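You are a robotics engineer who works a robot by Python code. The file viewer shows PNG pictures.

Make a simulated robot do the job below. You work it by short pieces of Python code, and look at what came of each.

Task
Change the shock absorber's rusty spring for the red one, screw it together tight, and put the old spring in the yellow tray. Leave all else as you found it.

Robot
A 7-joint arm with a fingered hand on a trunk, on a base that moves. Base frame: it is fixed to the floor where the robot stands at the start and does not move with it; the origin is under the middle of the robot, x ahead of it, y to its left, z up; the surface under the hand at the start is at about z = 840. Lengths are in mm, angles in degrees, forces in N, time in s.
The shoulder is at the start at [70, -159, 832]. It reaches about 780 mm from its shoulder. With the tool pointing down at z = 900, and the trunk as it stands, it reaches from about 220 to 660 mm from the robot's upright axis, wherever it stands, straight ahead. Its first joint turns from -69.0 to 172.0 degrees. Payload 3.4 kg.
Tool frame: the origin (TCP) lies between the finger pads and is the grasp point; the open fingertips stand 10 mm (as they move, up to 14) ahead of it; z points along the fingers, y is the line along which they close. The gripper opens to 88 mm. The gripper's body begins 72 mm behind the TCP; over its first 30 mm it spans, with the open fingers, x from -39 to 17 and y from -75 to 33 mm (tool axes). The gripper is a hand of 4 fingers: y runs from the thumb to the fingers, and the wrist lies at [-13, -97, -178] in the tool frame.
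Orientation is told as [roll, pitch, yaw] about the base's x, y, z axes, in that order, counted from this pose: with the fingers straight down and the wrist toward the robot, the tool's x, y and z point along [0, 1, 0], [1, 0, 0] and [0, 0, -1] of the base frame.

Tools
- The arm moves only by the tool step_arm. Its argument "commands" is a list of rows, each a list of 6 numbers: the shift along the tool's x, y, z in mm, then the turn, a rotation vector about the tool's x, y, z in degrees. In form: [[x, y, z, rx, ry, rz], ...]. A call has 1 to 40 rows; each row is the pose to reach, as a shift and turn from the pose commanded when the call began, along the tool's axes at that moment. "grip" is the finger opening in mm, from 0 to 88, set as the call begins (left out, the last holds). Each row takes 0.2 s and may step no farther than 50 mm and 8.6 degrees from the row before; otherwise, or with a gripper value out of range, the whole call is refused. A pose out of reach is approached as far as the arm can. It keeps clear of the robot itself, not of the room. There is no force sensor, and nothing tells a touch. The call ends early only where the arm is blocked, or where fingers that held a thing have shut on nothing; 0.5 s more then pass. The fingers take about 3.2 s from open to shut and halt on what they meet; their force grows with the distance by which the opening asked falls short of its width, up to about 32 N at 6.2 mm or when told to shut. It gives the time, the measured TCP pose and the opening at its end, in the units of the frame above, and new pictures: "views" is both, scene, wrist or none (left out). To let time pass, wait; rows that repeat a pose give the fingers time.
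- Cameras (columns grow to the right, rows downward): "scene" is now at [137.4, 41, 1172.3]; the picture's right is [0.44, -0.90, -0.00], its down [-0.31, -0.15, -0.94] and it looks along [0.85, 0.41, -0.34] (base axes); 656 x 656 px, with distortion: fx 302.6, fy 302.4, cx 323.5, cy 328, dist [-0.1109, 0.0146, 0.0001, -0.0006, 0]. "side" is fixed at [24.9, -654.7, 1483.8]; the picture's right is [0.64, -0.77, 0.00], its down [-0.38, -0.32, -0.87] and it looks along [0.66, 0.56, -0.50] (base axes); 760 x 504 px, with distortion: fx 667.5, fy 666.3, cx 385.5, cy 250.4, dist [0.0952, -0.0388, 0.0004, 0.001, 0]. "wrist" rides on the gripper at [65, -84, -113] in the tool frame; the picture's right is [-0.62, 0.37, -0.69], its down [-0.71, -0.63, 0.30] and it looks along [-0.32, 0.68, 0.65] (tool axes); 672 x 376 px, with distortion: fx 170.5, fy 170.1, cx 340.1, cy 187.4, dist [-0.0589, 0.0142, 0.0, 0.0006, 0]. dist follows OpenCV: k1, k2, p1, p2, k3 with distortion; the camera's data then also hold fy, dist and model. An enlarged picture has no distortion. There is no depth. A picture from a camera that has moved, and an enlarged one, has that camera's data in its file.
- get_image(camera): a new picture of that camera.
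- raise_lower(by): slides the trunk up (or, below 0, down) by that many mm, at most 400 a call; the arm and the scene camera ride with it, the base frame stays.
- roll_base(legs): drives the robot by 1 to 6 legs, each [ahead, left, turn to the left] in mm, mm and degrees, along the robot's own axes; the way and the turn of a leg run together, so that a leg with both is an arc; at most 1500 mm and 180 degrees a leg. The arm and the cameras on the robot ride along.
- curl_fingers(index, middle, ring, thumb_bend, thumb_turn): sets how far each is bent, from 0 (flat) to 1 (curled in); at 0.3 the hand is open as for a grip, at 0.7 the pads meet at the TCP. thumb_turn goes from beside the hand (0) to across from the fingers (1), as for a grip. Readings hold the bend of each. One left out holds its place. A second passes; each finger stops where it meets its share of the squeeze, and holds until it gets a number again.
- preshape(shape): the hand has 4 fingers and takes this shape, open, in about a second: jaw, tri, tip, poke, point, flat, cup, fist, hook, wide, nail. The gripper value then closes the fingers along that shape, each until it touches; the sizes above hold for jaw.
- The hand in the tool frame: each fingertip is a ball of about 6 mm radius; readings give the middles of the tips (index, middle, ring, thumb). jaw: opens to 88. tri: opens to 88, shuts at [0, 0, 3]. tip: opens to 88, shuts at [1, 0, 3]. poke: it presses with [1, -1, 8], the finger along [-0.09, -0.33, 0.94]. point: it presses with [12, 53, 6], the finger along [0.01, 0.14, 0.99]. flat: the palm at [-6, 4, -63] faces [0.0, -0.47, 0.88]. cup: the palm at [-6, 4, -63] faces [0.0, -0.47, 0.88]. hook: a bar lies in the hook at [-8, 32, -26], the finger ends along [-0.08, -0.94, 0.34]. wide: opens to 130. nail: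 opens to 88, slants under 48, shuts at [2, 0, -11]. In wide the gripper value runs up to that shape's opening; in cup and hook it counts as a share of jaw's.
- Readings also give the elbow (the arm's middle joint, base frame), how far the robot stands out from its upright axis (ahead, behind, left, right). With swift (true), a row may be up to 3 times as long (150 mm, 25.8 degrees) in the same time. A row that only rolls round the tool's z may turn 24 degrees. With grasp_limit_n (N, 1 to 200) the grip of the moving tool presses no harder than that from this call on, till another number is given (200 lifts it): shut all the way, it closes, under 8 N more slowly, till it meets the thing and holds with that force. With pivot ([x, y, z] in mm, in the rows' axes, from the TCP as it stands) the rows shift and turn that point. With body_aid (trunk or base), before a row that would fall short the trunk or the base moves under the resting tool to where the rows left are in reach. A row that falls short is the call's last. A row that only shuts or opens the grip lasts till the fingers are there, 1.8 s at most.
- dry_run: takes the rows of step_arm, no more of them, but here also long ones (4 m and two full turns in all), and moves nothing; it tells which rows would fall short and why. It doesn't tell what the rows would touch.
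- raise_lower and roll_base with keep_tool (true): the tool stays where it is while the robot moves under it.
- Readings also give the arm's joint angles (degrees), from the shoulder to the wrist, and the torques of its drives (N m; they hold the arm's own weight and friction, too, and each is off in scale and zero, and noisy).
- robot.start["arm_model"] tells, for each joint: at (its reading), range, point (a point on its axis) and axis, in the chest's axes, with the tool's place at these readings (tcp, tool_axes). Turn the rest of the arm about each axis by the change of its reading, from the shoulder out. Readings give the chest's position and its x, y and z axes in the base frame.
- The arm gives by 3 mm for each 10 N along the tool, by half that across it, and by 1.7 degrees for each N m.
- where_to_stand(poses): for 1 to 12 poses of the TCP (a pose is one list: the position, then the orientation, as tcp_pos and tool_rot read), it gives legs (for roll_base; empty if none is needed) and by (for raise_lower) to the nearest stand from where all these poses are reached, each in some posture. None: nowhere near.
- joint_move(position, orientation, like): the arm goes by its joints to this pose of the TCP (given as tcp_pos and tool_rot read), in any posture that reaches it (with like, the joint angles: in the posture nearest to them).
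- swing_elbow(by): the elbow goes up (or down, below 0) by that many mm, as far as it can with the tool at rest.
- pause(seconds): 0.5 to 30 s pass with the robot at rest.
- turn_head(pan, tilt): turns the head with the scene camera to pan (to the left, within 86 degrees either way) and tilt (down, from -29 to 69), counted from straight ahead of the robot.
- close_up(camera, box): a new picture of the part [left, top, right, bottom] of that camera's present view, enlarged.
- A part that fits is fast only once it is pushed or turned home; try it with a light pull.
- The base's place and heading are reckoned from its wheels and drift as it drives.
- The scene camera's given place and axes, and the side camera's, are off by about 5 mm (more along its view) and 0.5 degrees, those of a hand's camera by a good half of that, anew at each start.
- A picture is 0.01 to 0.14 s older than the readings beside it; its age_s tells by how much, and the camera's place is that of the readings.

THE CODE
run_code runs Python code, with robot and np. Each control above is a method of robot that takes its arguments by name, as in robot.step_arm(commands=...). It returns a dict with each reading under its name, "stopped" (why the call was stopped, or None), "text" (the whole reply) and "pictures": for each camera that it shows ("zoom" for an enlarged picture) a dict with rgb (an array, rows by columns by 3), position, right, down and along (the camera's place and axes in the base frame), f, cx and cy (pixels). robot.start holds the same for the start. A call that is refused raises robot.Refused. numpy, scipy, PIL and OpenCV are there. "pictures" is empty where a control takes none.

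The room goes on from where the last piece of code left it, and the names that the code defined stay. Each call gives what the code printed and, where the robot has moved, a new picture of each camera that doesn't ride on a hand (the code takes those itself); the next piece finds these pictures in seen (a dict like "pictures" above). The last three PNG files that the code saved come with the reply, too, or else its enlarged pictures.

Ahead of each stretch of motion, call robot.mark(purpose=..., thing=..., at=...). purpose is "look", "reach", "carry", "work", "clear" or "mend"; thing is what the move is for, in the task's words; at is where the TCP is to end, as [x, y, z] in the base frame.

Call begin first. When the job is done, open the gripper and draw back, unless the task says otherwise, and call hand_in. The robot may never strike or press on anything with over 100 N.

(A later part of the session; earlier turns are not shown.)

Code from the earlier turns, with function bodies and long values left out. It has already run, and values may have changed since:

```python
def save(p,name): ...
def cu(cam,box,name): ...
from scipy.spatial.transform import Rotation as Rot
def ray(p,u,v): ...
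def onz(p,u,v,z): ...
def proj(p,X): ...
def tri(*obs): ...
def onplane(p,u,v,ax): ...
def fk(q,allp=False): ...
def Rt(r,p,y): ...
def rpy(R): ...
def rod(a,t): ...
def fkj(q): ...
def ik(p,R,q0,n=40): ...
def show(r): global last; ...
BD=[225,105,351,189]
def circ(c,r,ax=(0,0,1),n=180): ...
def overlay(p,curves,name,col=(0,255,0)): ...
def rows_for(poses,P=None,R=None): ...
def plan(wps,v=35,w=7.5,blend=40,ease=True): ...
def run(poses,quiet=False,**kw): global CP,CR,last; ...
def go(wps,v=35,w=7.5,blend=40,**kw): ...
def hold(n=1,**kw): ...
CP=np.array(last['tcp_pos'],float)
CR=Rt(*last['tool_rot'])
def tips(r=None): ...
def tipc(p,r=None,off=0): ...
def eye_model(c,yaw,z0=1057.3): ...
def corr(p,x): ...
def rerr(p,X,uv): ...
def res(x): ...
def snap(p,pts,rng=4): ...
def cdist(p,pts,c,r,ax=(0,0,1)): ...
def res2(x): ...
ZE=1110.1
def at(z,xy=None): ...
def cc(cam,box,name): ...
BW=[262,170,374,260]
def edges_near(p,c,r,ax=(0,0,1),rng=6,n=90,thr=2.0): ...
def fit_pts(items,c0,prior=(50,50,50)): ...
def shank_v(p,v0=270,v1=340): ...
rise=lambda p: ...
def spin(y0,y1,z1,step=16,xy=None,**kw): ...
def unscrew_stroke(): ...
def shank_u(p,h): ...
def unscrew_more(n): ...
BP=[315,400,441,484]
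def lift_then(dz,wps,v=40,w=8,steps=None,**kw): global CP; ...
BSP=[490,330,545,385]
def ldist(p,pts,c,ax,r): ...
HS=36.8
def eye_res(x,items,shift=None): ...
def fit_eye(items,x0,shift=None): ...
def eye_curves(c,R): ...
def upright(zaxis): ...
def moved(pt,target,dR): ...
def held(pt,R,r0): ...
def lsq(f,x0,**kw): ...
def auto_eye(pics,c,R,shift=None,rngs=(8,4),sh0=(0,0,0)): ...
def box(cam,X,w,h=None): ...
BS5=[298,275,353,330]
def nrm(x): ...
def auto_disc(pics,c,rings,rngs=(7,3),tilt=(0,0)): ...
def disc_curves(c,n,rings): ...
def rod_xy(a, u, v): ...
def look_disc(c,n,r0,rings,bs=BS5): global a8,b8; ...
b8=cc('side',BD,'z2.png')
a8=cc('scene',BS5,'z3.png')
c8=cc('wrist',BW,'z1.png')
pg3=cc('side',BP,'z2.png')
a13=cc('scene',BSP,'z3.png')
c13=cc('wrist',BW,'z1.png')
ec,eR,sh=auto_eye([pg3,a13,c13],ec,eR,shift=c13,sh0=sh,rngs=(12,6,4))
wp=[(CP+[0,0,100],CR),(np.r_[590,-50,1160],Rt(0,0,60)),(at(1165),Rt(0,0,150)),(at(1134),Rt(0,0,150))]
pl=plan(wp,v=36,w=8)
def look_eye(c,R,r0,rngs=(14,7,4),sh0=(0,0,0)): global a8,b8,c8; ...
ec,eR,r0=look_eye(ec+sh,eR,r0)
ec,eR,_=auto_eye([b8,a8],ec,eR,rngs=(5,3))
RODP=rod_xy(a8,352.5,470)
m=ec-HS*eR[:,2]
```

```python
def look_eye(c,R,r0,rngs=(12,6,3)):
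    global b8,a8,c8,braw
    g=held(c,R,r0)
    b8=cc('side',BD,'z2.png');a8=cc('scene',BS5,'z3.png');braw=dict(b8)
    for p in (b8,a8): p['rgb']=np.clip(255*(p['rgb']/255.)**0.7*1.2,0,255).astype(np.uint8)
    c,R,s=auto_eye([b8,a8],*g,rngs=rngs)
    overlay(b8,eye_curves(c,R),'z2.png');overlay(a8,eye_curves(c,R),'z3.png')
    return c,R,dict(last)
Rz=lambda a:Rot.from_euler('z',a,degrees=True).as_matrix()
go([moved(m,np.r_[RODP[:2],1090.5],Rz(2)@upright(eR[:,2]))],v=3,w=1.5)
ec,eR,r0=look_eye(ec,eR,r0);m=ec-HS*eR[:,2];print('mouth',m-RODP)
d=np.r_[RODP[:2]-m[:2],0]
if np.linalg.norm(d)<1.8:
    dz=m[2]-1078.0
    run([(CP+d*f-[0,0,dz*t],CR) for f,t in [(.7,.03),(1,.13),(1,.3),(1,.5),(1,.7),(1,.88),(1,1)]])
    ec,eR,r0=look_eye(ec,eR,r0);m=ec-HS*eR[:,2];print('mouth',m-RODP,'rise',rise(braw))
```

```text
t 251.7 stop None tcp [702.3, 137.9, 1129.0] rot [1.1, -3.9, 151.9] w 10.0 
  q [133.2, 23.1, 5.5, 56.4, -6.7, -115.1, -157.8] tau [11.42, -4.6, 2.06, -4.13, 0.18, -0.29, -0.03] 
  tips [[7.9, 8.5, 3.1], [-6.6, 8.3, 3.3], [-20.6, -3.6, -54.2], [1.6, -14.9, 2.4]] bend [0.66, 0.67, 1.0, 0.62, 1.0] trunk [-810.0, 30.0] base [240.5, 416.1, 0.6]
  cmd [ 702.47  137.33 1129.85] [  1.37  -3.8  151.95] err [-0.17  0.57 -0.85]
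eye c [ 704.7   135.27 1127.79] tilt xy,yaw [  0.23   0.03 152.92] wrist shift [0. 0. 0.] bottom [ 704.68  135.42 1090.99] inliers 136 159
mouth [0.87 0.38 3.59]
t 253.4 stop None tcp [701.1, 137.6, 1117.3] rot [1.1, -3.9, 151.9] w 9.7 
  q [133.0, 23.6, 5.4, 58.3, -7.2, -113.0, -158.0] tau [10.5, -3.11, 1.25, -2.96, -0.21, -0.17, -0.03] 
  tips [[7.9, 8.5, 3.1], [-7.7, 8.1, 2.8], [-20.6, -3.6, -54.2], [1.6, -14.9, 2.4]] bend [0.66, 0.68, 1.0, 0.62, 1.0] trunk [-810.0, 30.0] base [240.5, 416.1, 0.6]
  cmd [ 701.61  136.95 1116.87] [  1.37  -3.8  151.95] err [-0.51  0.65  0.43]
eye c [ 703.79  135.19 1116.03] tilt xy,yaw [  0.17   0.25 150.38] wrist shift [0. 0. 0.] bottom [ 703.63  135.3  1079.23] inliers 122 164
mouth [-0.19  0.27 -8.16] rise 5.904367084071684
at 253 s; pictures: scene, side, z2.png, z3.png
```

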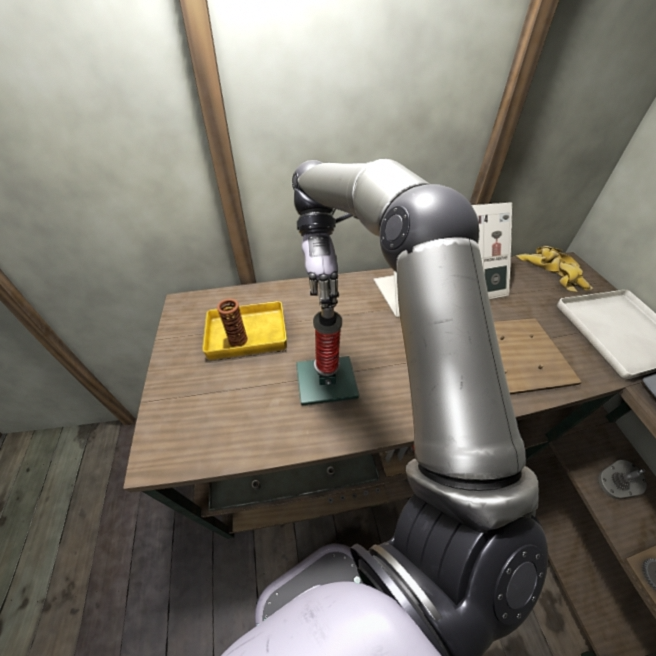

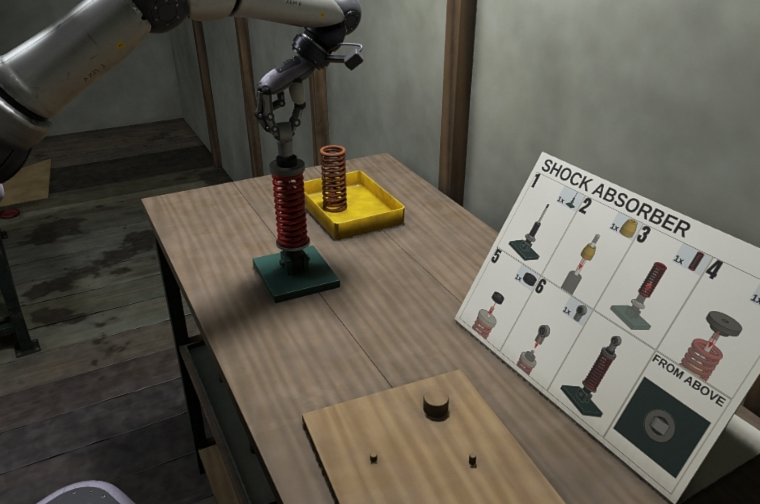

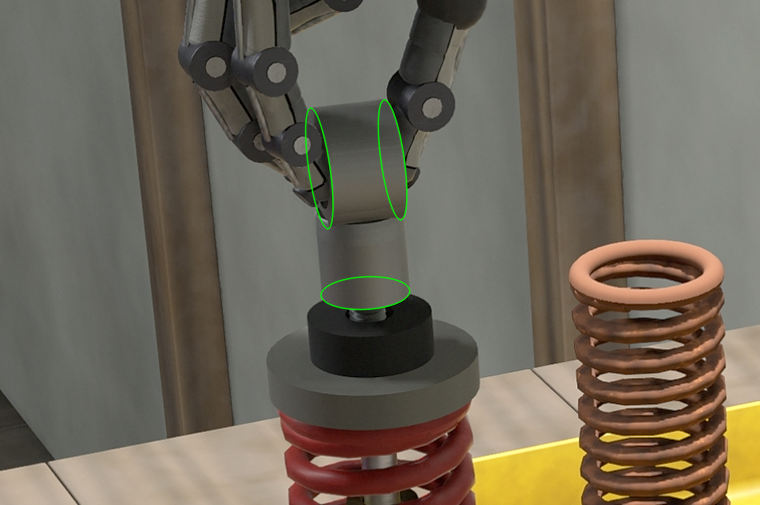

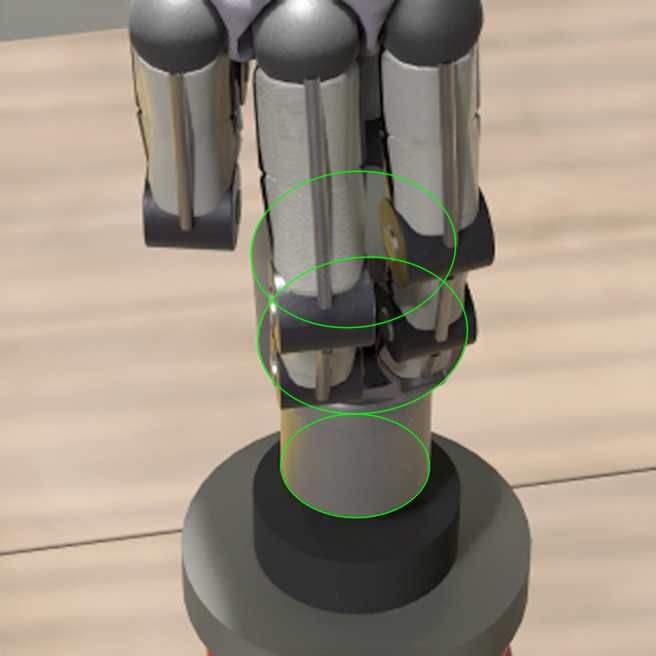

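```python
robot.mark(purpose='work',thing="shock absorber's top eye (screw on)",at=[704,135,1111])
n=28;sp=np.array([min(1,(k+1)/3,(n-k)/3) for k in range(n)]);s=np.cumsum(sp)/sp.sum()
C0=np.r_[704.0,134.9,CP[2]]
pl=[(C0+Rz(-194*t)@(CP-C0)-[0,0,0.8*min(1,t*8)+0.8*t],Rz(-194*t)@CR) for t in s]
t=robot.dry_run(commands=rows_for(pl))['text'];print(t);assert t.startswith('every')
run(pl)
ec,eR,r0=look_eye(ec,eR,r0);print('rise',rise(braw))
```

```text
would fall short: row 26, 27, 28 (row 26: joint 6, 7 at its end (1 is at the shoulder); short by 1.0 mm and 155.0 degrees; another posture of the arm reaches the last pose; with body_aid the robot looks for a place from which the rows are in reach)
fingertips at the last pose, as now bent (base frame): [[717.0, 133.0, 1112.0], [707.0, 121.0, 1112.0], [684.0, 121.0, 1169.0], [695.0, 143.0, 1112.0]]
Traceback (most recent call last):
  File "code68", line 6, in <module>
    t=robot.dry_run(commands=rows_for(pl))['text'];print(t);assert t.startswith('every')
                                                                   ~~~~~~~~~~~~^^^^^^^^^
AssertionError
at 253 s; pictures: scene, side
```

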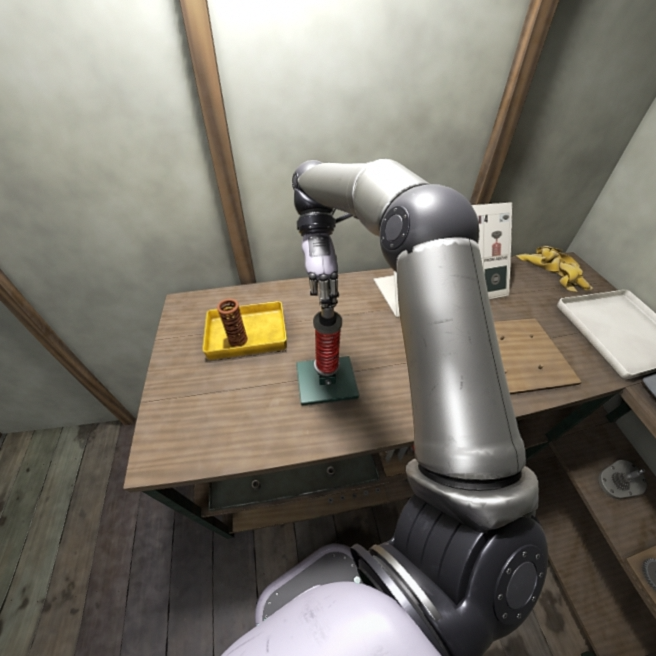

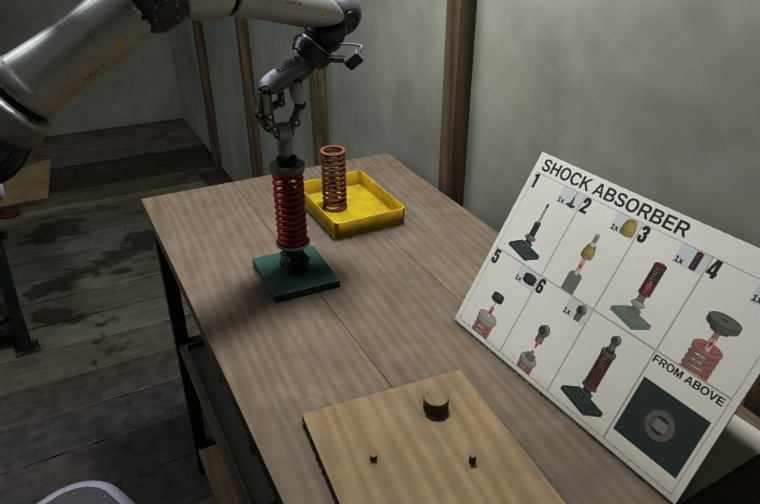

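```python
def rows_for(poses,P=None,R=None):
    P=CP if P is None else P;R=CR if R is None else R
    out=[];prev=np.zeros(3)
    for p,Q in poses:
        v=np.degrees(Rot.from_matrix(R.T@Q).as_rotvec());a=np.linalg.norm(v)
        if a>90:
            alt=v*(a-360)/a
            if np.linalg.norm(alt-prev)<np.linalg.norm(v-prev):v=alt
        prev=v;out.append([float(x) for x in np.r_[R.T@(np.array(p)-P),v]])
    return out
t=robot.dry_run(commands=rows_for(pl))['text'];print(t);assert t.startswith('every')
run(pl)
ec,eR,r0=look_eye(ec,eR,r0);print('rise',rise(braw))
```

```text
would fall short: row 26 (row 26: the arm would meet the robot's body; short by 0.0 mm and 6.0 degrees; another posture of the arm reaches the last pose; with body_aid the robot looks for a place from which the rows are in reach)
fingertips at the last pose, as now bent (base frame): [[717.0, 133.0, 1112.0], [707.0, 121.0, 1112.0], [684.0, 121.0, 1169.0], [695.0, 143.0, 1112.0]]
Traceback (most recent call last):
  File "code69", line 12, in <module>
    t=robot.dry_run(commands=rows_for(pl))['text'];print(t);assert t.startswith('every')
                                                                   ~~~~~~~~~~~~^^^^^^^^^
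AssertionError
at 253 s; pictures: scene, side
```

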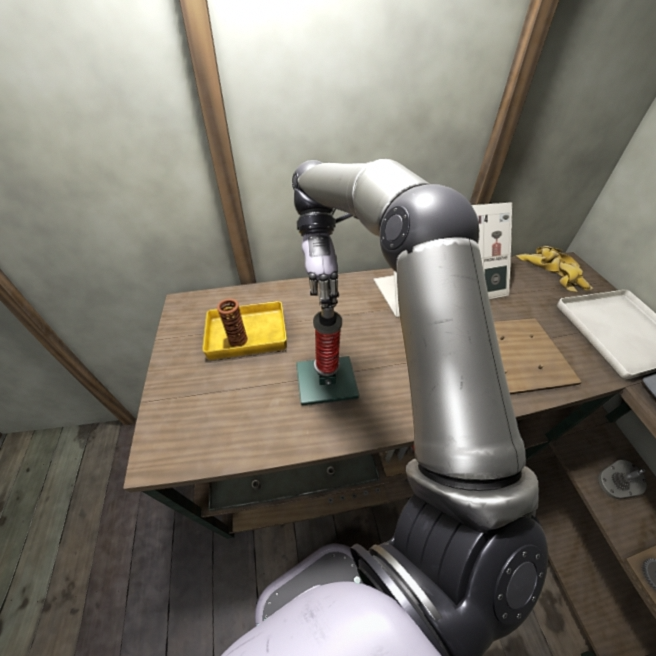

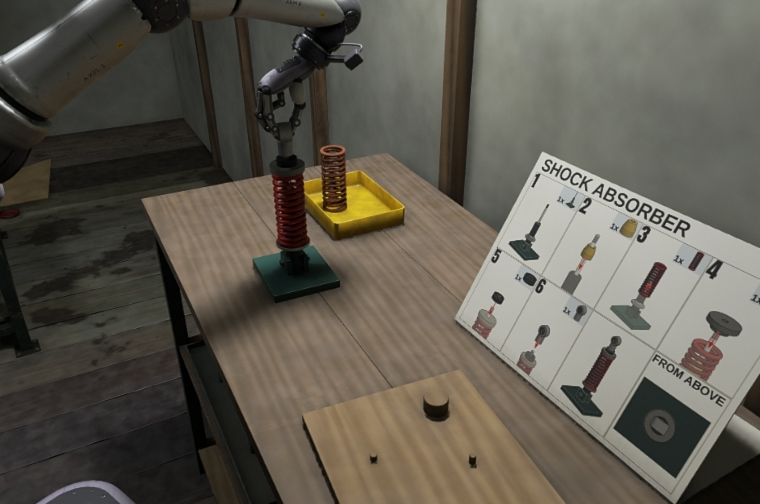

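```python
def twist(a,dz,push=0.0,step=7.6):
    n=int(np.ceil(abs(a)/step))+2;sp=np.array([min(1,(k+1)/3,(n-k)/3) for k in range(n)]);s=np.cumsum(sp)/sp.sum()
    C0=np.r_[704.0,134.9,CP[2]]
    return [(C0+Rz(a*t)@(CP-C0)-[0,0,push*min(1,t*6)+dz*t],Rz(a*t)@CR) for t in s]
pl=twist(-130,0.55,0.8)
t=robot.dry_run(commands=rows_for(pl))['text'];print(t);assert t.startswith('every')
run(pl);print(last['elbow'])
ec,eR,r0=look_eye(ec,eR,r0);print('rise',rise(braw))
print(robot.dry_run(commands=rows_for(twist(-64,0.3)))['text'])
```

```text
every row is in reach
fingertips at the last pose, as now bent (base frame): [[712.0, 147.0, 1112.0], [718.0, 132.0, 1112.0], [708.0, 112.0, 1169.0], [693.0, 132.0, 1112.0]]
t 258.1 stop None tcp [706.7, 134.7, 1117.0] rot [1.6, -4.1, 22.0] w 9.7 
  q [169.7, 14.7, -26.1, 112.6, 45.9, -34.1, -86.1] tau [4.65, -6.0, 0.18, -2.35, -0.14, 0.1, -0.06] 
  tips [[8.8, 8.9, 4.0], [-7.7, 8.1, 2.8], [-20.6, -3.6, -54.2], [1.6, -14.9, 2.4]] bend [0.66, 0.67, 1.0, 0.62, 1.0] trunk [-810.0, 30.0] base [240.5, 416.0, 0.6]
  cmd [ 707.11  135.42 1115.52] [ 1.37 -3.8  21.95] err [-0.41 -0.72  1.48]
[381.6, 175.5, 1444.7]
eye c [ 703.8   135.25 1115.53] tilt xy,yaw [ 0.24  0.07 23.17] wrist shift [0. 0. 0.] bottom [ 703.75  135.4  1078.73] inliers 163 184
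rise 5.361684018123117
would fall short: row 9 (row 9: the arm would meet the robot's body; short by 1.0 mm and 6.0 degrees; another posture of the arm reaches the last pose; with body_aid the robot looks for a place from which the rows are in reach)
fingertips at the last pose, as now bent (base frame): [[718.0, 133.0, 1112.0], [707.0, 121.0, 1112.0], [684.0, 121.0, 1169.0], [695.0, 143.0, 1112.0]]
at 258 s; pictures: scene, side, z2.png, z3.png
```

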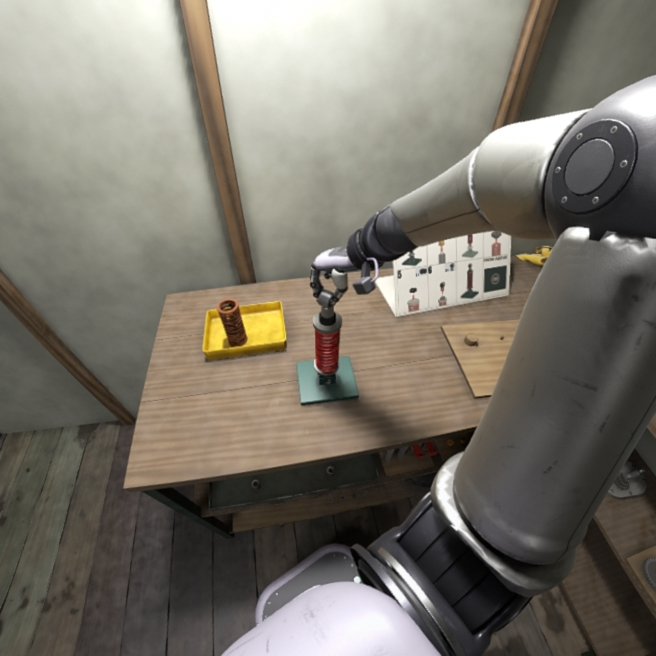

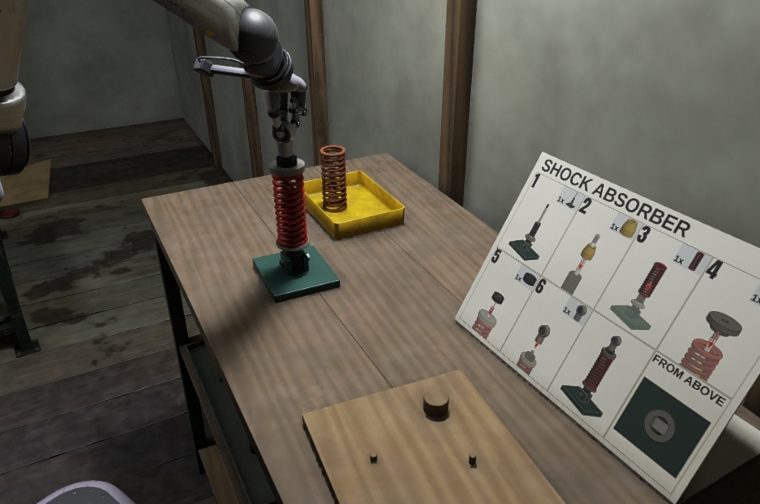

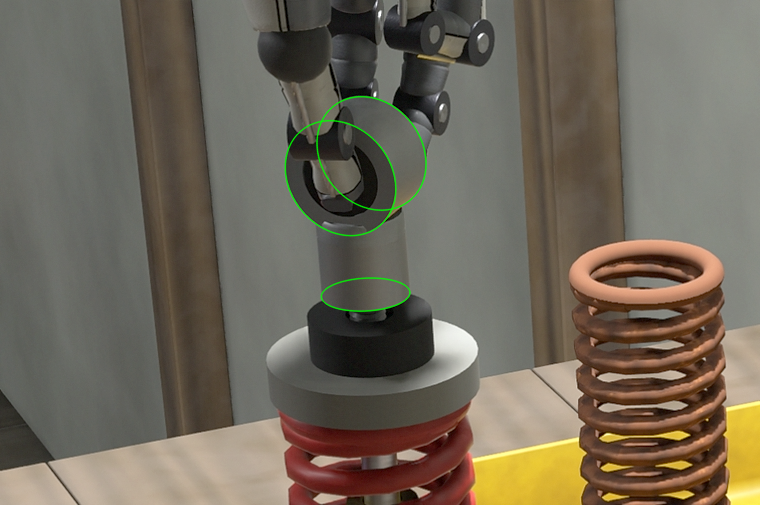

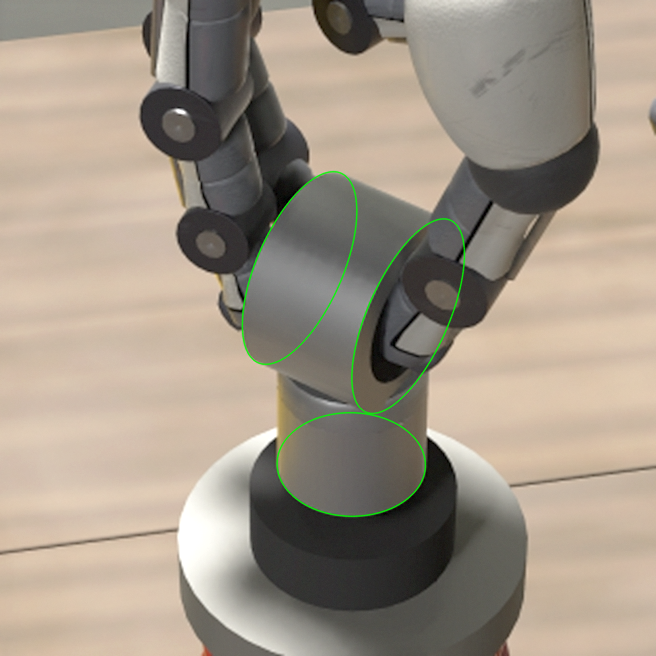

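```python
r=robot.swing_elbow(by=-190);show(r);print(r['elbow'],r['text'][:200])
pl=twist(-64,0.3)
t=robot.dry_run(commands=rows_for(pl))['text'];print(t);assert t.startswith('every')
assert np.linalg.norm(np.array(r['tcp_pos'])-CP)<5
run(pl);print(last['elbow'])
ec,eR,r0=look_eye(ec,eR,r0);print('rise',rise(braw))
```

```text
t 259.6 stop None tcp [706.6, 134.5, 1117.0] rot [1.5, -3.6, 21.8] w 9.9 
  q [147.0, -14.9, -50.3, 112.7, 84.7, -66.4, -105.0] tau [6.51, -1.38, -2.66, -2.34, -0.18, 0.14, -0.11] 
  tips [[7.4, 9.3, 3.7], [-7.7, 8.1, 2.8], [-20.6, -3.6, -54.2], [1.6, -13.2, 1.9]] bend [0.66, 0.67, 1.0, 0.62, 1.0] trunk [-810.0, 30.0] base [240.4, 416.0, 0.6]
[472.3, 308.0, 1406.6] time: 259.6
tcp_pos: [706.6, 134.5, 1117.0]
tool_rot: [1.5, -3.6, 21.8]
width: 9.9
shape: tri
bend: [0.66, 0.67, 1.0, 0.62, 1.0]
fingertips: [[7.4, 9.3, 3.7], [-7.7, 8.1, 2.8], [-20.6, -3.6, -54.2], [
would fall short: row 9 (row 9: the arm would meet the robot's body; short by 1.0 mm and 6.0 degrees; another posture of the arm reaches the last pose; with body_aid the robot looks for a place from which the rows are in reach)
fingertips at the last pose, as now bent (base frame): [[717.0, 133.0, 1112.0], [707.0, 121.0, 1112.0], [684.0, 121.0, 1169.0], [697.0, 143.0, 1112.0]]
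Traceback (most recent call last):
  File "code71", line 4, in <module>
    t=robot.dry_run(commands=rows_for(pl))['text'];print(t);assert t.startswith('every')
                                                                   ~~~~~~~~~~~~^^^^^^^^^
AssertionError
at 260 s; pictures: scene, side
```

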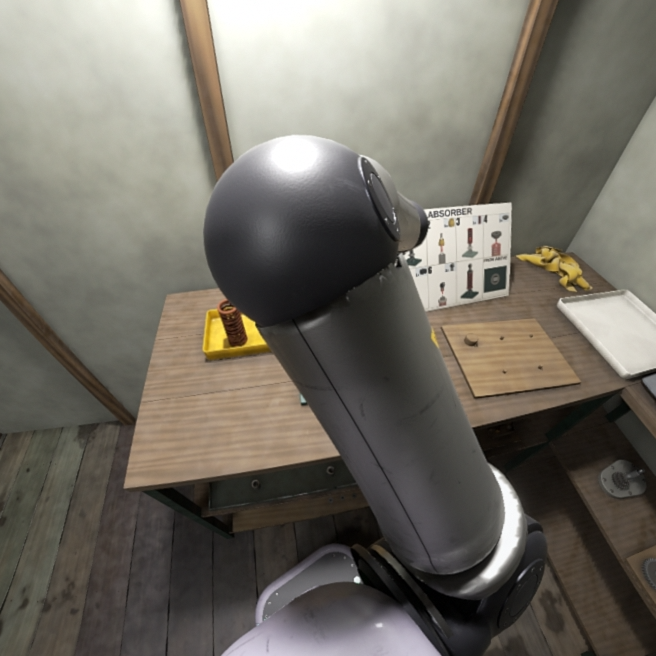

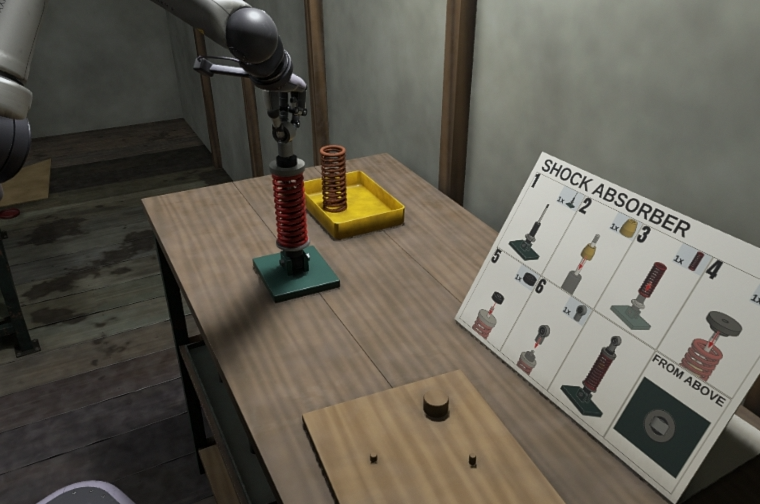

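```python
pl=twist(-48,0.2)
t=robot.dry_run(commands=rows_for(pl))['text'];print(t);assert t.startswith('every')
run(pl);print(last['elbow'])
b8=cc('side',BD,'z2.png');h=rise(b8);print('rise',h)
pl=plan([(at(1111.0+h,[704,134.7]),Rt(0,0,10)),(at(1111.0+h,[704,134.7]),Rt(0,0,100))],v=20,w=8.3)
print(robot.dry_run(commands=rows_for(pl))['text'])
```

```text
every row is in reach
fingertips at the last pose, as now bent (base frame): [[718.0, 137.0, 1112.0], [711.0, 122.0, 1112.0], [689.0, 117.0, 1169.0], [695.0, 141.0, 1112.0]]
t 262.5 stop None tcp [706.3, 133.6, 1116.7] rot [1.6, -4.0, -25.9] w 10.2 
  q [162.5, -19.2, -31.3, 123.6, 73.7, -20.9, -54.7] tau [5.26, 0.34, -1.98, -2.24, -0.23, 0.25, -0.08] 
  tips [[7.4, 9.3, 3.7], [-7.0, 9.7, 3.0], [-20.6, -3.6, -54.2], [0.7, -13.4, 1.9]] bend [0.66, 0.67, 1.0, 0.62, 1.0] trunk [-810.0, 30.0] base [240.5, 416.0, 0.6]
  cmd [ 706.46  132.93 1115.32] [  1.37  -3.8  -26.05] err [-0.16  0.67  1.38]
[413.8, 335.7, 1433.5]
rise 5.145256986400847
every row is in reach
fingertips at the last pose, as now bent (base frame): [[694.0, 143.0, 1112.0], [708.0, 146.0, 1113.0], [725.0, 135.0, 1171.0], [705.0, 122.0, 1114.0]]
at 263 s; pictures: scene, side, z2.png
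```

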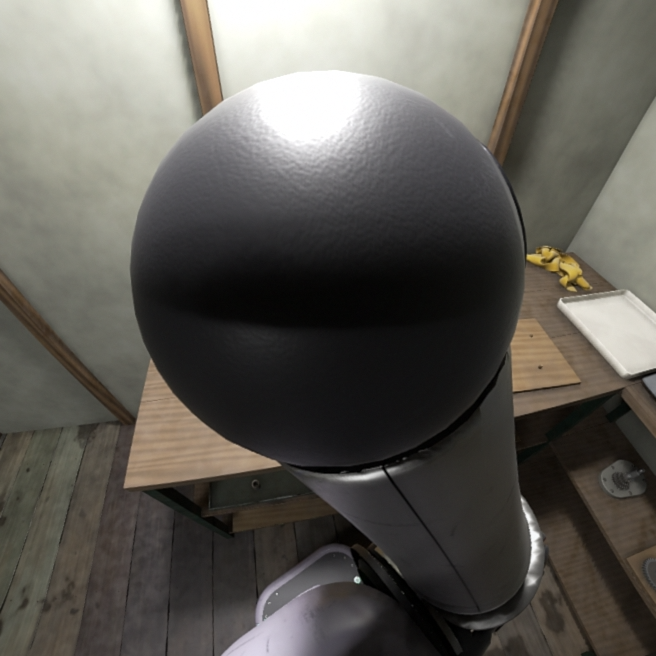

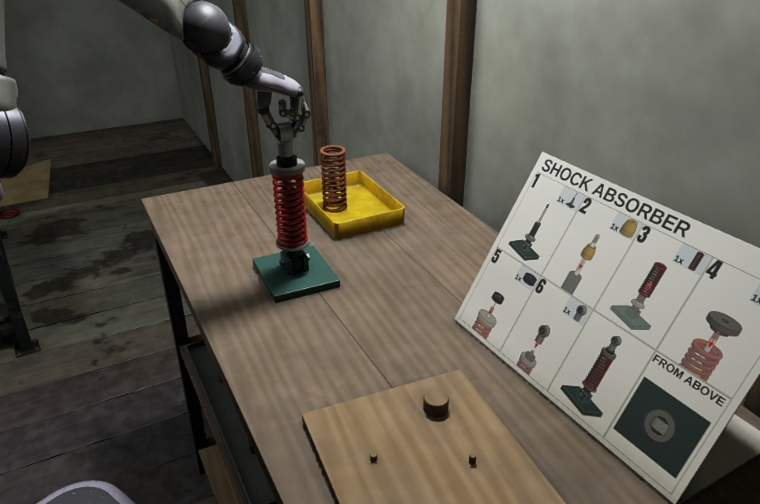

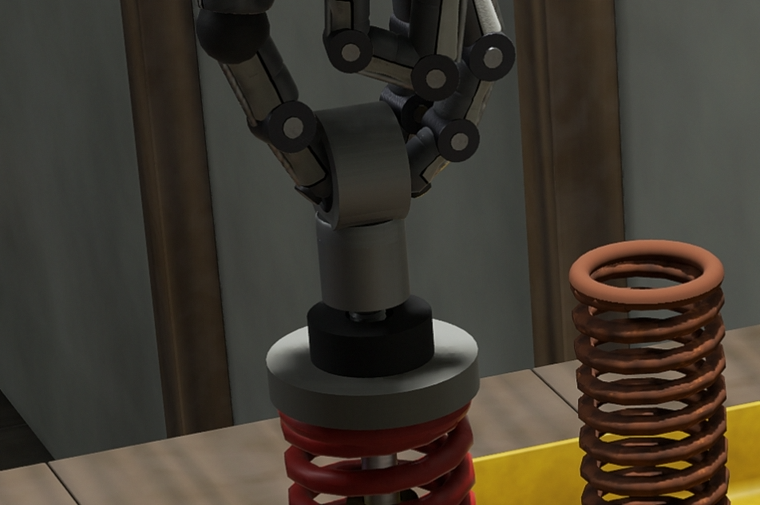

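```python
hold(1,grip=50,quiet=True)
run(pl)
def lean():
    q=last['joint angles'];_,_,_,ps=fkj(q);s,e,w=ps[1],ps[3],ps[5];a=(w-s)/np.linalg.norm(w-s)
    r=np.cross(a,[0,0,1.]);r/=np.linalg.norm(r);u=np.cross(r,a);return np.degrees(np.arctan2((e-s)@r,(e-s)@u))
print(last['elbow'],'lean to the right',lean())
b8=cc('side',BD,'z2.png');print(rise(b8))
```

```text
t 268.2 stop None tcp [703.8, 134.6, 1115.7] rot [0.1, -0.2, 99.7] w 48.5 
  q [146.8, 21.4, -16.6, 76.1, 22.5, -87.8, -128.6] tau [9.81, -7.01, 0.99, -3.64, 0.36, 0.01, -0.09] 
  tips [[6.7, 30.7, 2.6], [-7.6, 30.8, 3.2], [-21.2, -6.0, -46.1], [-0.1, -32.4, 1.8]] bend [0.47, 0.47, 0.95, 0.5, 1.0] trunk [-810.0, 30.0] base [240.5, 416.0, 0.6]
  cmd [ 704.    134.7  1116.15] [  0.   0. 100.] err [-0.2  -0.1  -0.45]
[474.1, 148.4, 1386.4] lean to the right 7.993587972860815
5.165382667773567
at 268 s; pictures: scene, side, z2.png
```

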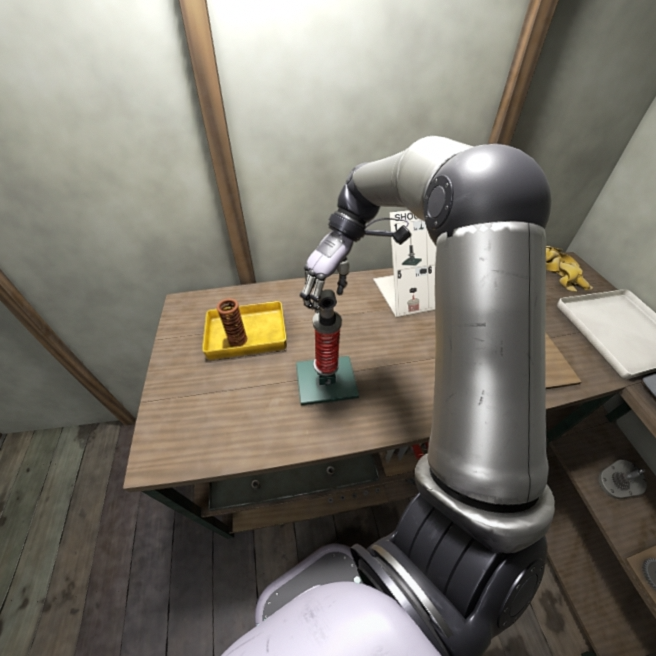

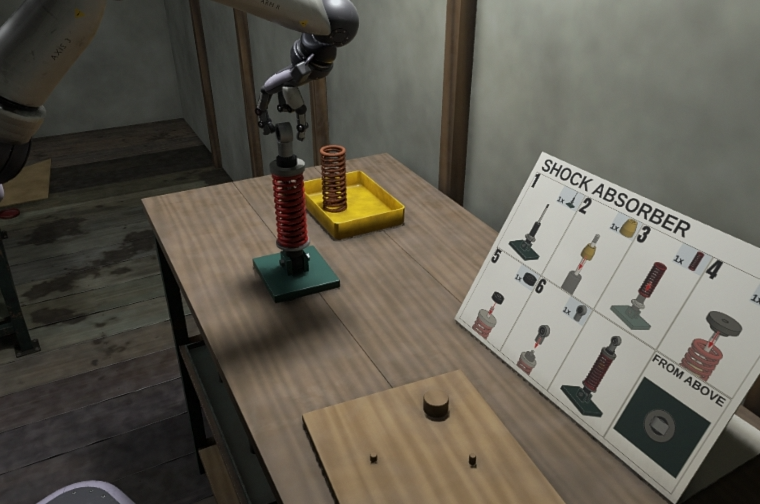

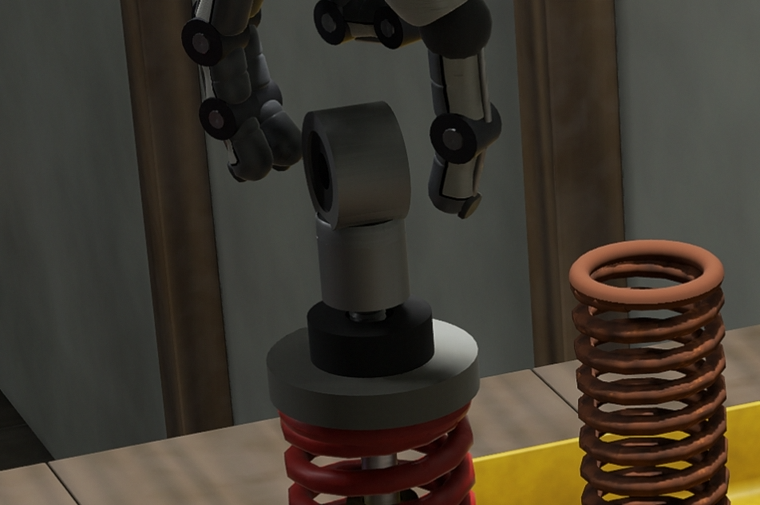

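```python
robot.mark(purpose='mend',thing="elbow away from the head, for screwing the eye",at=[704,135,1116])
r=robot.swing_elbow(by=-85);show(r);print(r['elbow'],lean())
print(robot.dry_run(commands=rows_for([(CP,Rt(0,0,y)) for y in [110,120,130,140,152]+list(range(140,-60,-12))]))['text'])
```

```text
t 269.9 stop None tcp [703.1, 134.4, 1115.2] rot [0.2, -0.1, 99.7] w 48.5 
  q [141.6, 54.8, 30.7, 76.3, -23.7, -88.0, -96.2] tau [8.42, -8.49, 5.48, -2.47, 0.37, 0.07, -0.04] 
  tips [[6.7, 30.7, 2.6], [-7.6, 30.8, 3.2], [-21.2, -6.0, -46.1], [-0.1, -32.4, 1.8]] bend [0.47, 0.47, 0.95, 0.5, 1.0] trunk [-810.0, 30.0] base [240.5, 416.1, 0.6]
[440.6, 39.5, 1306.5] 62.79945788655097
every row is in reach
fingertips at the last pose, as now bent (base frame): [[728.0, 115.0, 1113.0], [717.0, 106.0, 1113.0], [683.0, 127.0, 1162.0], [684.0, 160.0, 1114.0]]
at 270 s; pictures: scene, side
```

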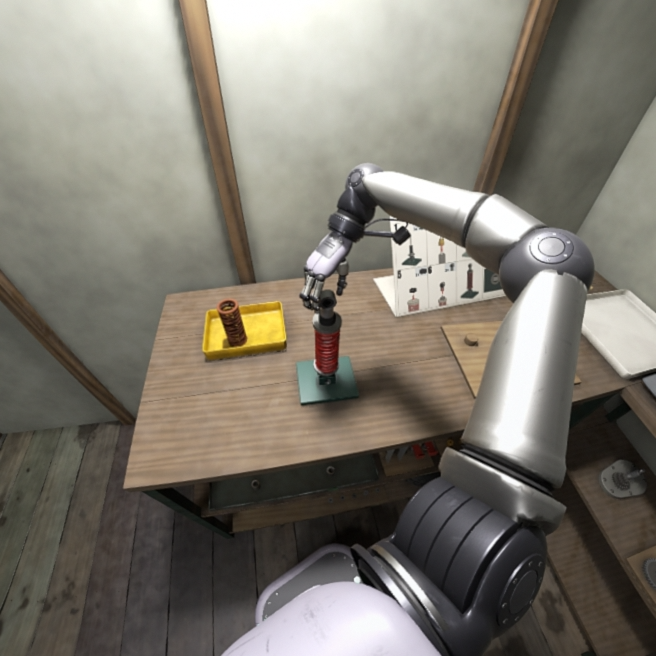

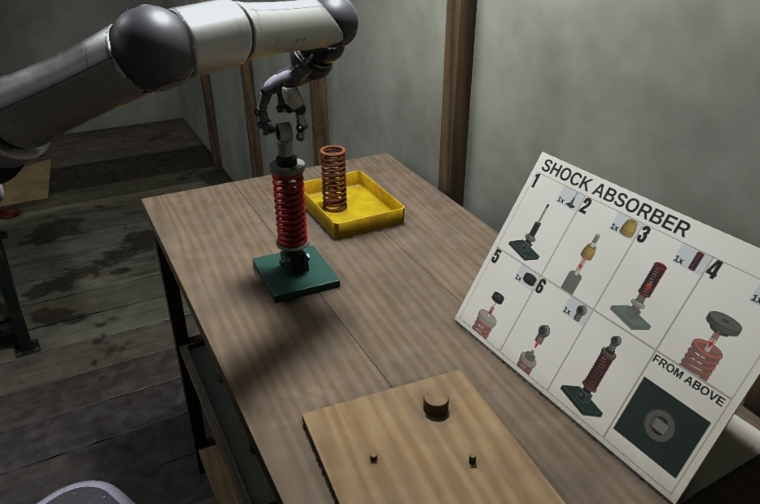

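```python
robot.mark(purpose='work',thing="shock absorber's top eye (screw on)",at=[704,135,1111])
AXS=np.array([704.0,134.6])
log2=[5.16]
def screw_stroke(y0=135,y1=-45,opened=False,limit=14):
    h=log2[-1]
    if not opened: hold(1,grip=48,quiet=True)
    spin(rpy(CR)[2],y0,1111.3+h,quiet=True)
    hold(1,grip=0,grasp_limit_n=limit,quiet=True)
    r=spin(y0,y1,1111.3+h-(y0-y1)/240-0.8,step=14,quiet=True)
    b=cc('side',BD,'z2.png');log2.append(round(float(rise(b)),2))
    print('t',r['time'],'rise',log2[-1],'err',np.array(r['tcp_pos'])-CP,'w',r['width'],r['fingertips'],r['joint angles'],r['joint torques'])
    return abs((h-log2[-1])-(y0-y1)/240)<0.12
if screw_stroke(152,-45,opened=True):
    for k in range(2):
        if not screw_stroke():break
ec,eR,r0=look_eye(at(ZE+log2[-1]),Rz(-45),last)
```

```text
t 278.4 rise 4.31 err [ 0.    0.6  -0.34] w 11.6 [[6.1, 11.9, 4.2], [-7.7, 12.6, 3.1], [-21.1, -4.0, -55.3], [0.0, -11.2, 1.4]] [148.0, 66.5, 44.8, 119.4, -104.9, -88.9, 90.5] [6.44, -8.53, 5.41, -1.75, 0.05, -0.09, -0.06]
t 289.4 rise 3.55 err [ 0.    0.2  -0.06] w 12.0 [[8.5, 10.8, 2.4], [-7.5, 12.4, 3.5], [-21.8, -4.2, -54.7], [-0.2, -11.9, 0.9]] [149.2, 65.7, 43.0, 119.1, -104.4, -88.0, 90.6] [6.02, -8.98, 5.22, -1.47, 0.25, 0.18, -0.04]
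t 300.3 rise 2.76 err [ 1.6 -0.8  0.9] w 11.8 [[7.5, 11.0, 4.7], [-7.2, 11.6, 2.6], [-21.0, -4.1, -54.5], [-0.3, -12.1, 1.4]] [146.2, 67.2, 46.9, 119.4, -105.7, -89.7, 90.3] [6.69, -8.57, 5.67, -1.46, 0.18, -0.03, -0.07]
eye c [ 703.73  135.16 1112.99] tilt xy,yaw [  0.06   0.03 -41.59] wrist shift [0. 0. 0.] bottom [ 703.71  135.19 1076.19] inliers 181 200
at 300 s; pictures: scene, side, z2.png, z3.png
```

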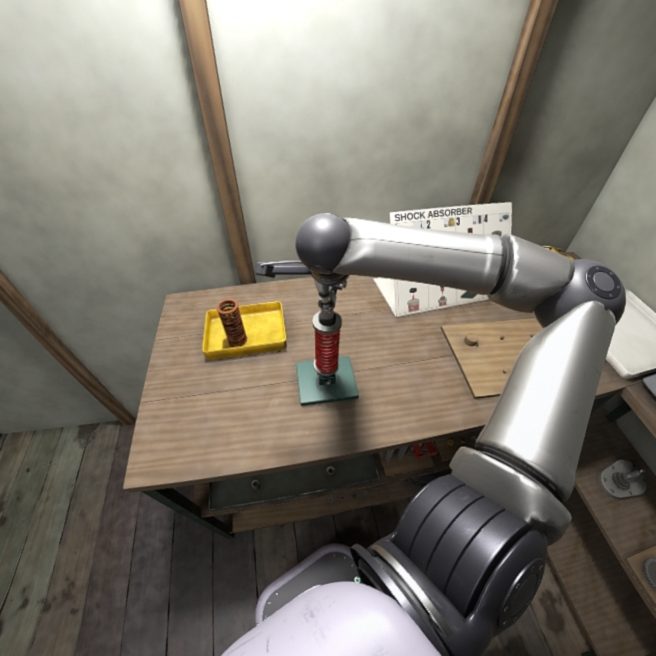

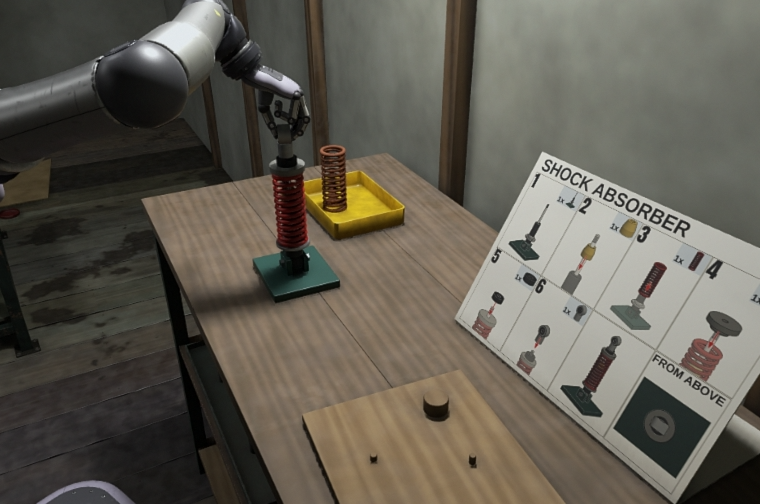

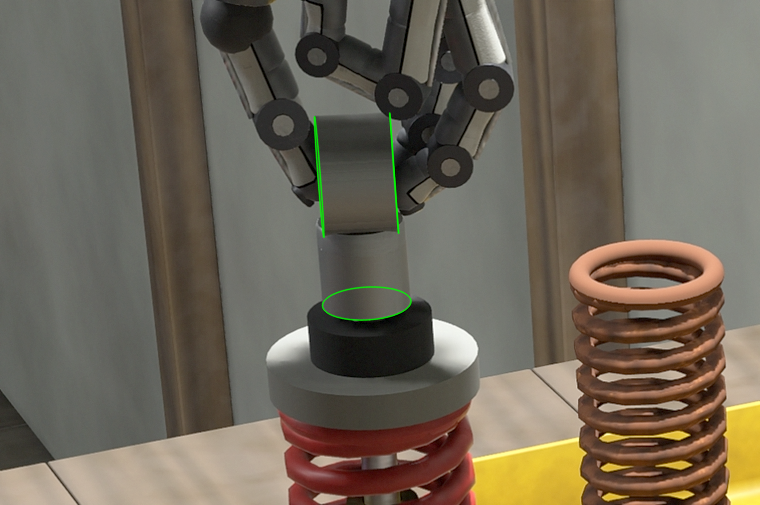

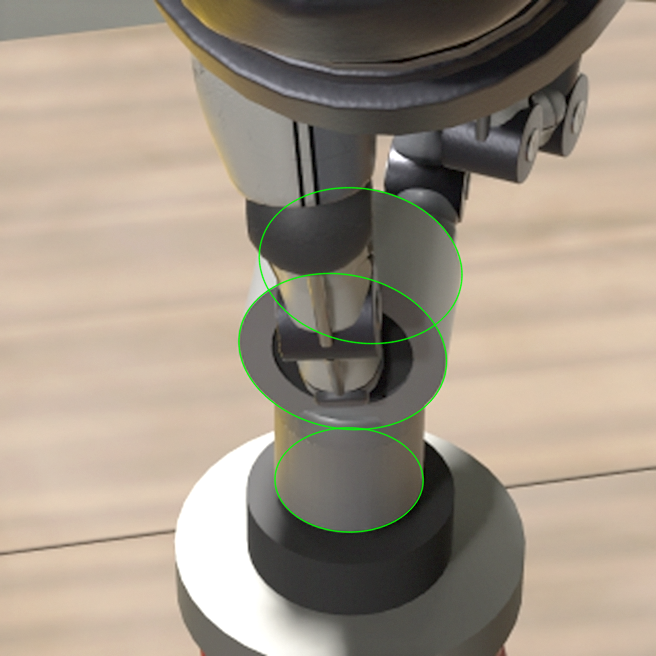

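```python
for k in range(3):
    if not screw_stroke(137,-45):break
ec,eR,r0=look_eye(at(ZE+log2[-1]),Rz(-43),last)
```

```text
t 311.5 rise 2.02 err [ 0.5 -0.5  0.1] w 10.8 [[7.3, 10.8, 4.8], [-6.8, 12.4, 4.1], [-21.7, -2.5, -55.2], [0.7, -11.6, 2.2]] [149.3, 65.6, 42.6, 119.4, -104.6, -87.7, 90.7] [5.86, -8.71, 5.16, -1.36, 0.32, 0.16, -0.03]
t 322.4 rise 1.27 err [ 0.3  -0.9   0.94] w 12.2 [[7.4, 10.6, 4.1], [-8.6, 12.1, 2.4], [-22.0, -2.8, -54.0], [-0.7, -11.9, 2.8]] [147.1, 66.7, 45.5, 119.3, -105.3, -88.9, 90.4] [5.7, -8.3, 5.11, -1.43, 0.27, -0.05, -0.08]
t 333.8 rise 0.53 err [-0.5   0.5  -0.31] w 11.8 [[6.6, 12.7, 4.0], [-7.9, 12.0, 4.0], [-21.3, -3.1, -55.1], [-0.2, -11.3, 2.1]] [149.8, 65.8, 42.2, 119.6, -104.4, -87.4, 90.9] [6.53, -8.78, 5.72, -1.73, 0.09, 0.01, -0.03]
eye c [ 703.76  135.22 1110.74] tilt xy,yaw [  0.15   0.05 -44.86] wrist shift [0. 0. 0.] bottom [ 703.73  135.31 1073.94] inliers 148 173
at 334 s; pictures: scene, side, z2.png, z3.png
```

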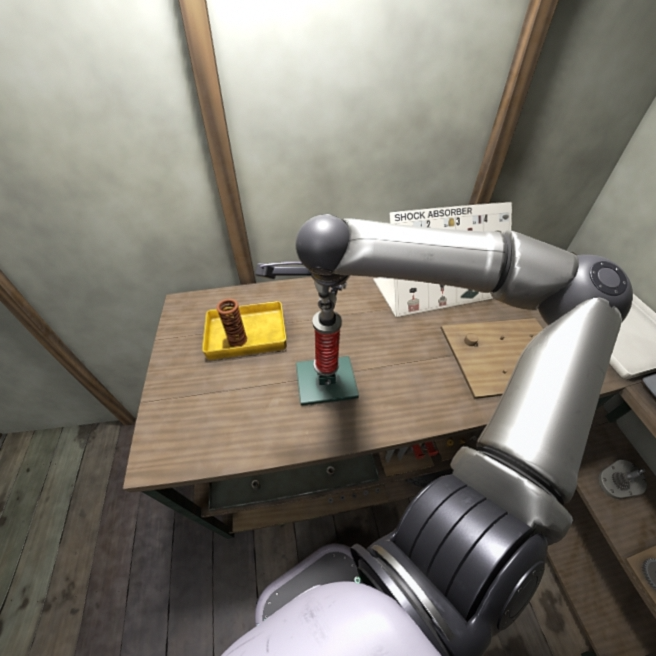

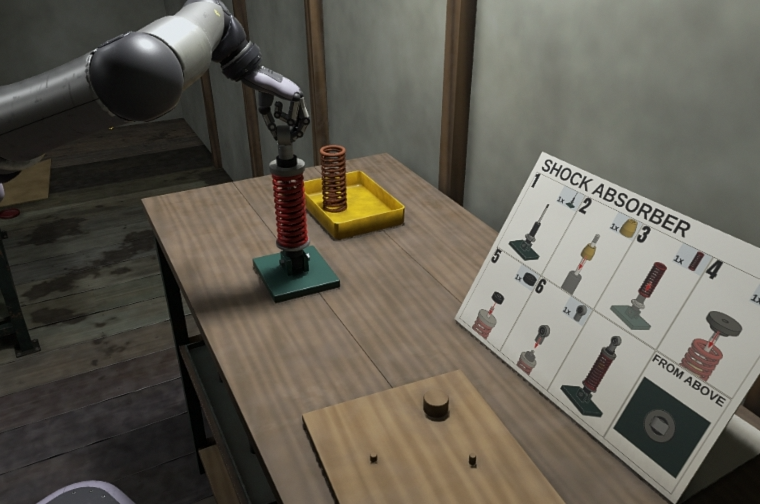

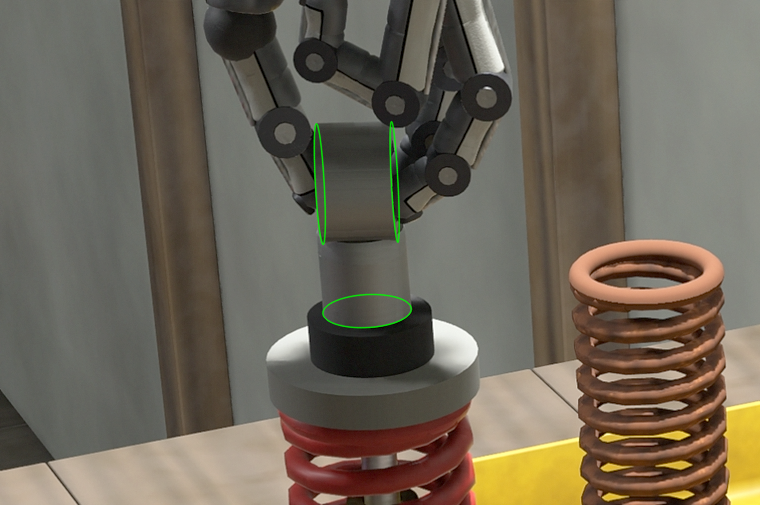

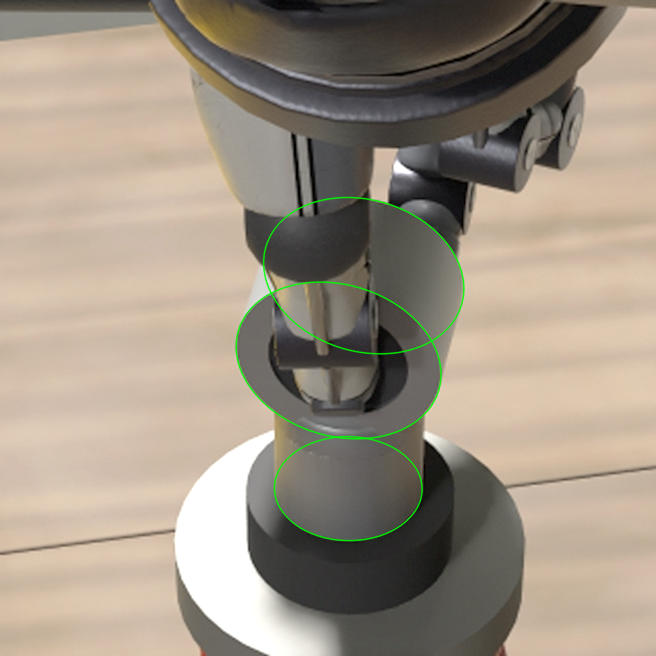

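```python
hold(1,grip=48,quiet=True)
spin(-45,135,1111.8,quiet=True)
hold(1,grip=0,grasp_limit_n=26)
ys=[131,123,111,98,85,72,59,46,34,23,13,4,-4,-11,-17,-23,-28,-33,-37,-40]
run([(at(1111.8-1.2*(135-y)/175),Rt(0,0,y)) for y in ys])
ec,eR,r0=look_eye(at(ZE),Rz(-28),last);print('rise',rise(braw))
c8=cc('wrist',BW,'z1.png')
```

```text
t 341.7 stop None tcp [703.3, 135.0, 1110.2] rot [0.0, -0.5, 135.1] w 9.4 
  q [121.7, 50.3, 55.1, 64.3, -36.5, -111.3, -120.0] tau [10.43, -5.18, 4.73, -2.62, -0.2, -0.1, -0.03] 
  tips [[8.5, 10.9, 2.5], [-7.9, 11.0, 4.1], [-21.7, -6.1, -51.0], [0.3, -11.2, 2.4]] bend [0.65, 0.65, 0.99, 0.64, 1.0] trunk [-810.0, 30.0] base [240.5, 416.1, 0.6]
  cmd [ 704.   134.6 1111.8] [  0.   0. 135.] err [-0.7  0.4 -1.6]
t 346.3 stop None tcp [703.6, 130.4, 1109.7] rot [0.0, -0.5, -40.3] w 10.1 
  q [148.6, 68.7, 44.1, 120.6, -106.6, -86.6, 85.9] tau [5.76, -9.87, 5.92, -0.51, 0.8, 0.71, 0.05] 
  tips [[6.8, 7.3, 2.3], [-7.6, 12.4, 3.7], [-21.1, -3.4, -55.1], [1.3, -12.2, 1.6]] bend [0.71, 0.63, 1.0, 0.63, 1.0] trunk [-810.0, 30.0] base [240.4, 416.0, 0.6]
  cmd [ 704.   134.6 1110.6] [  0.   0. -40.] err [-0.4 -4.2 -0.9]
eye c [ 703.78  135.17 1110.1 ] tilt xy,yaw [  0.22   0.07 -29.03] wrist shift [0. 0. 0.] bottom [ 703.74  135.31 1073.3 ] inliers 142 170
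rise -0.06658485141201052
at 346 s; pictures: scene, side, z2.png, z3.png, z1.png
```

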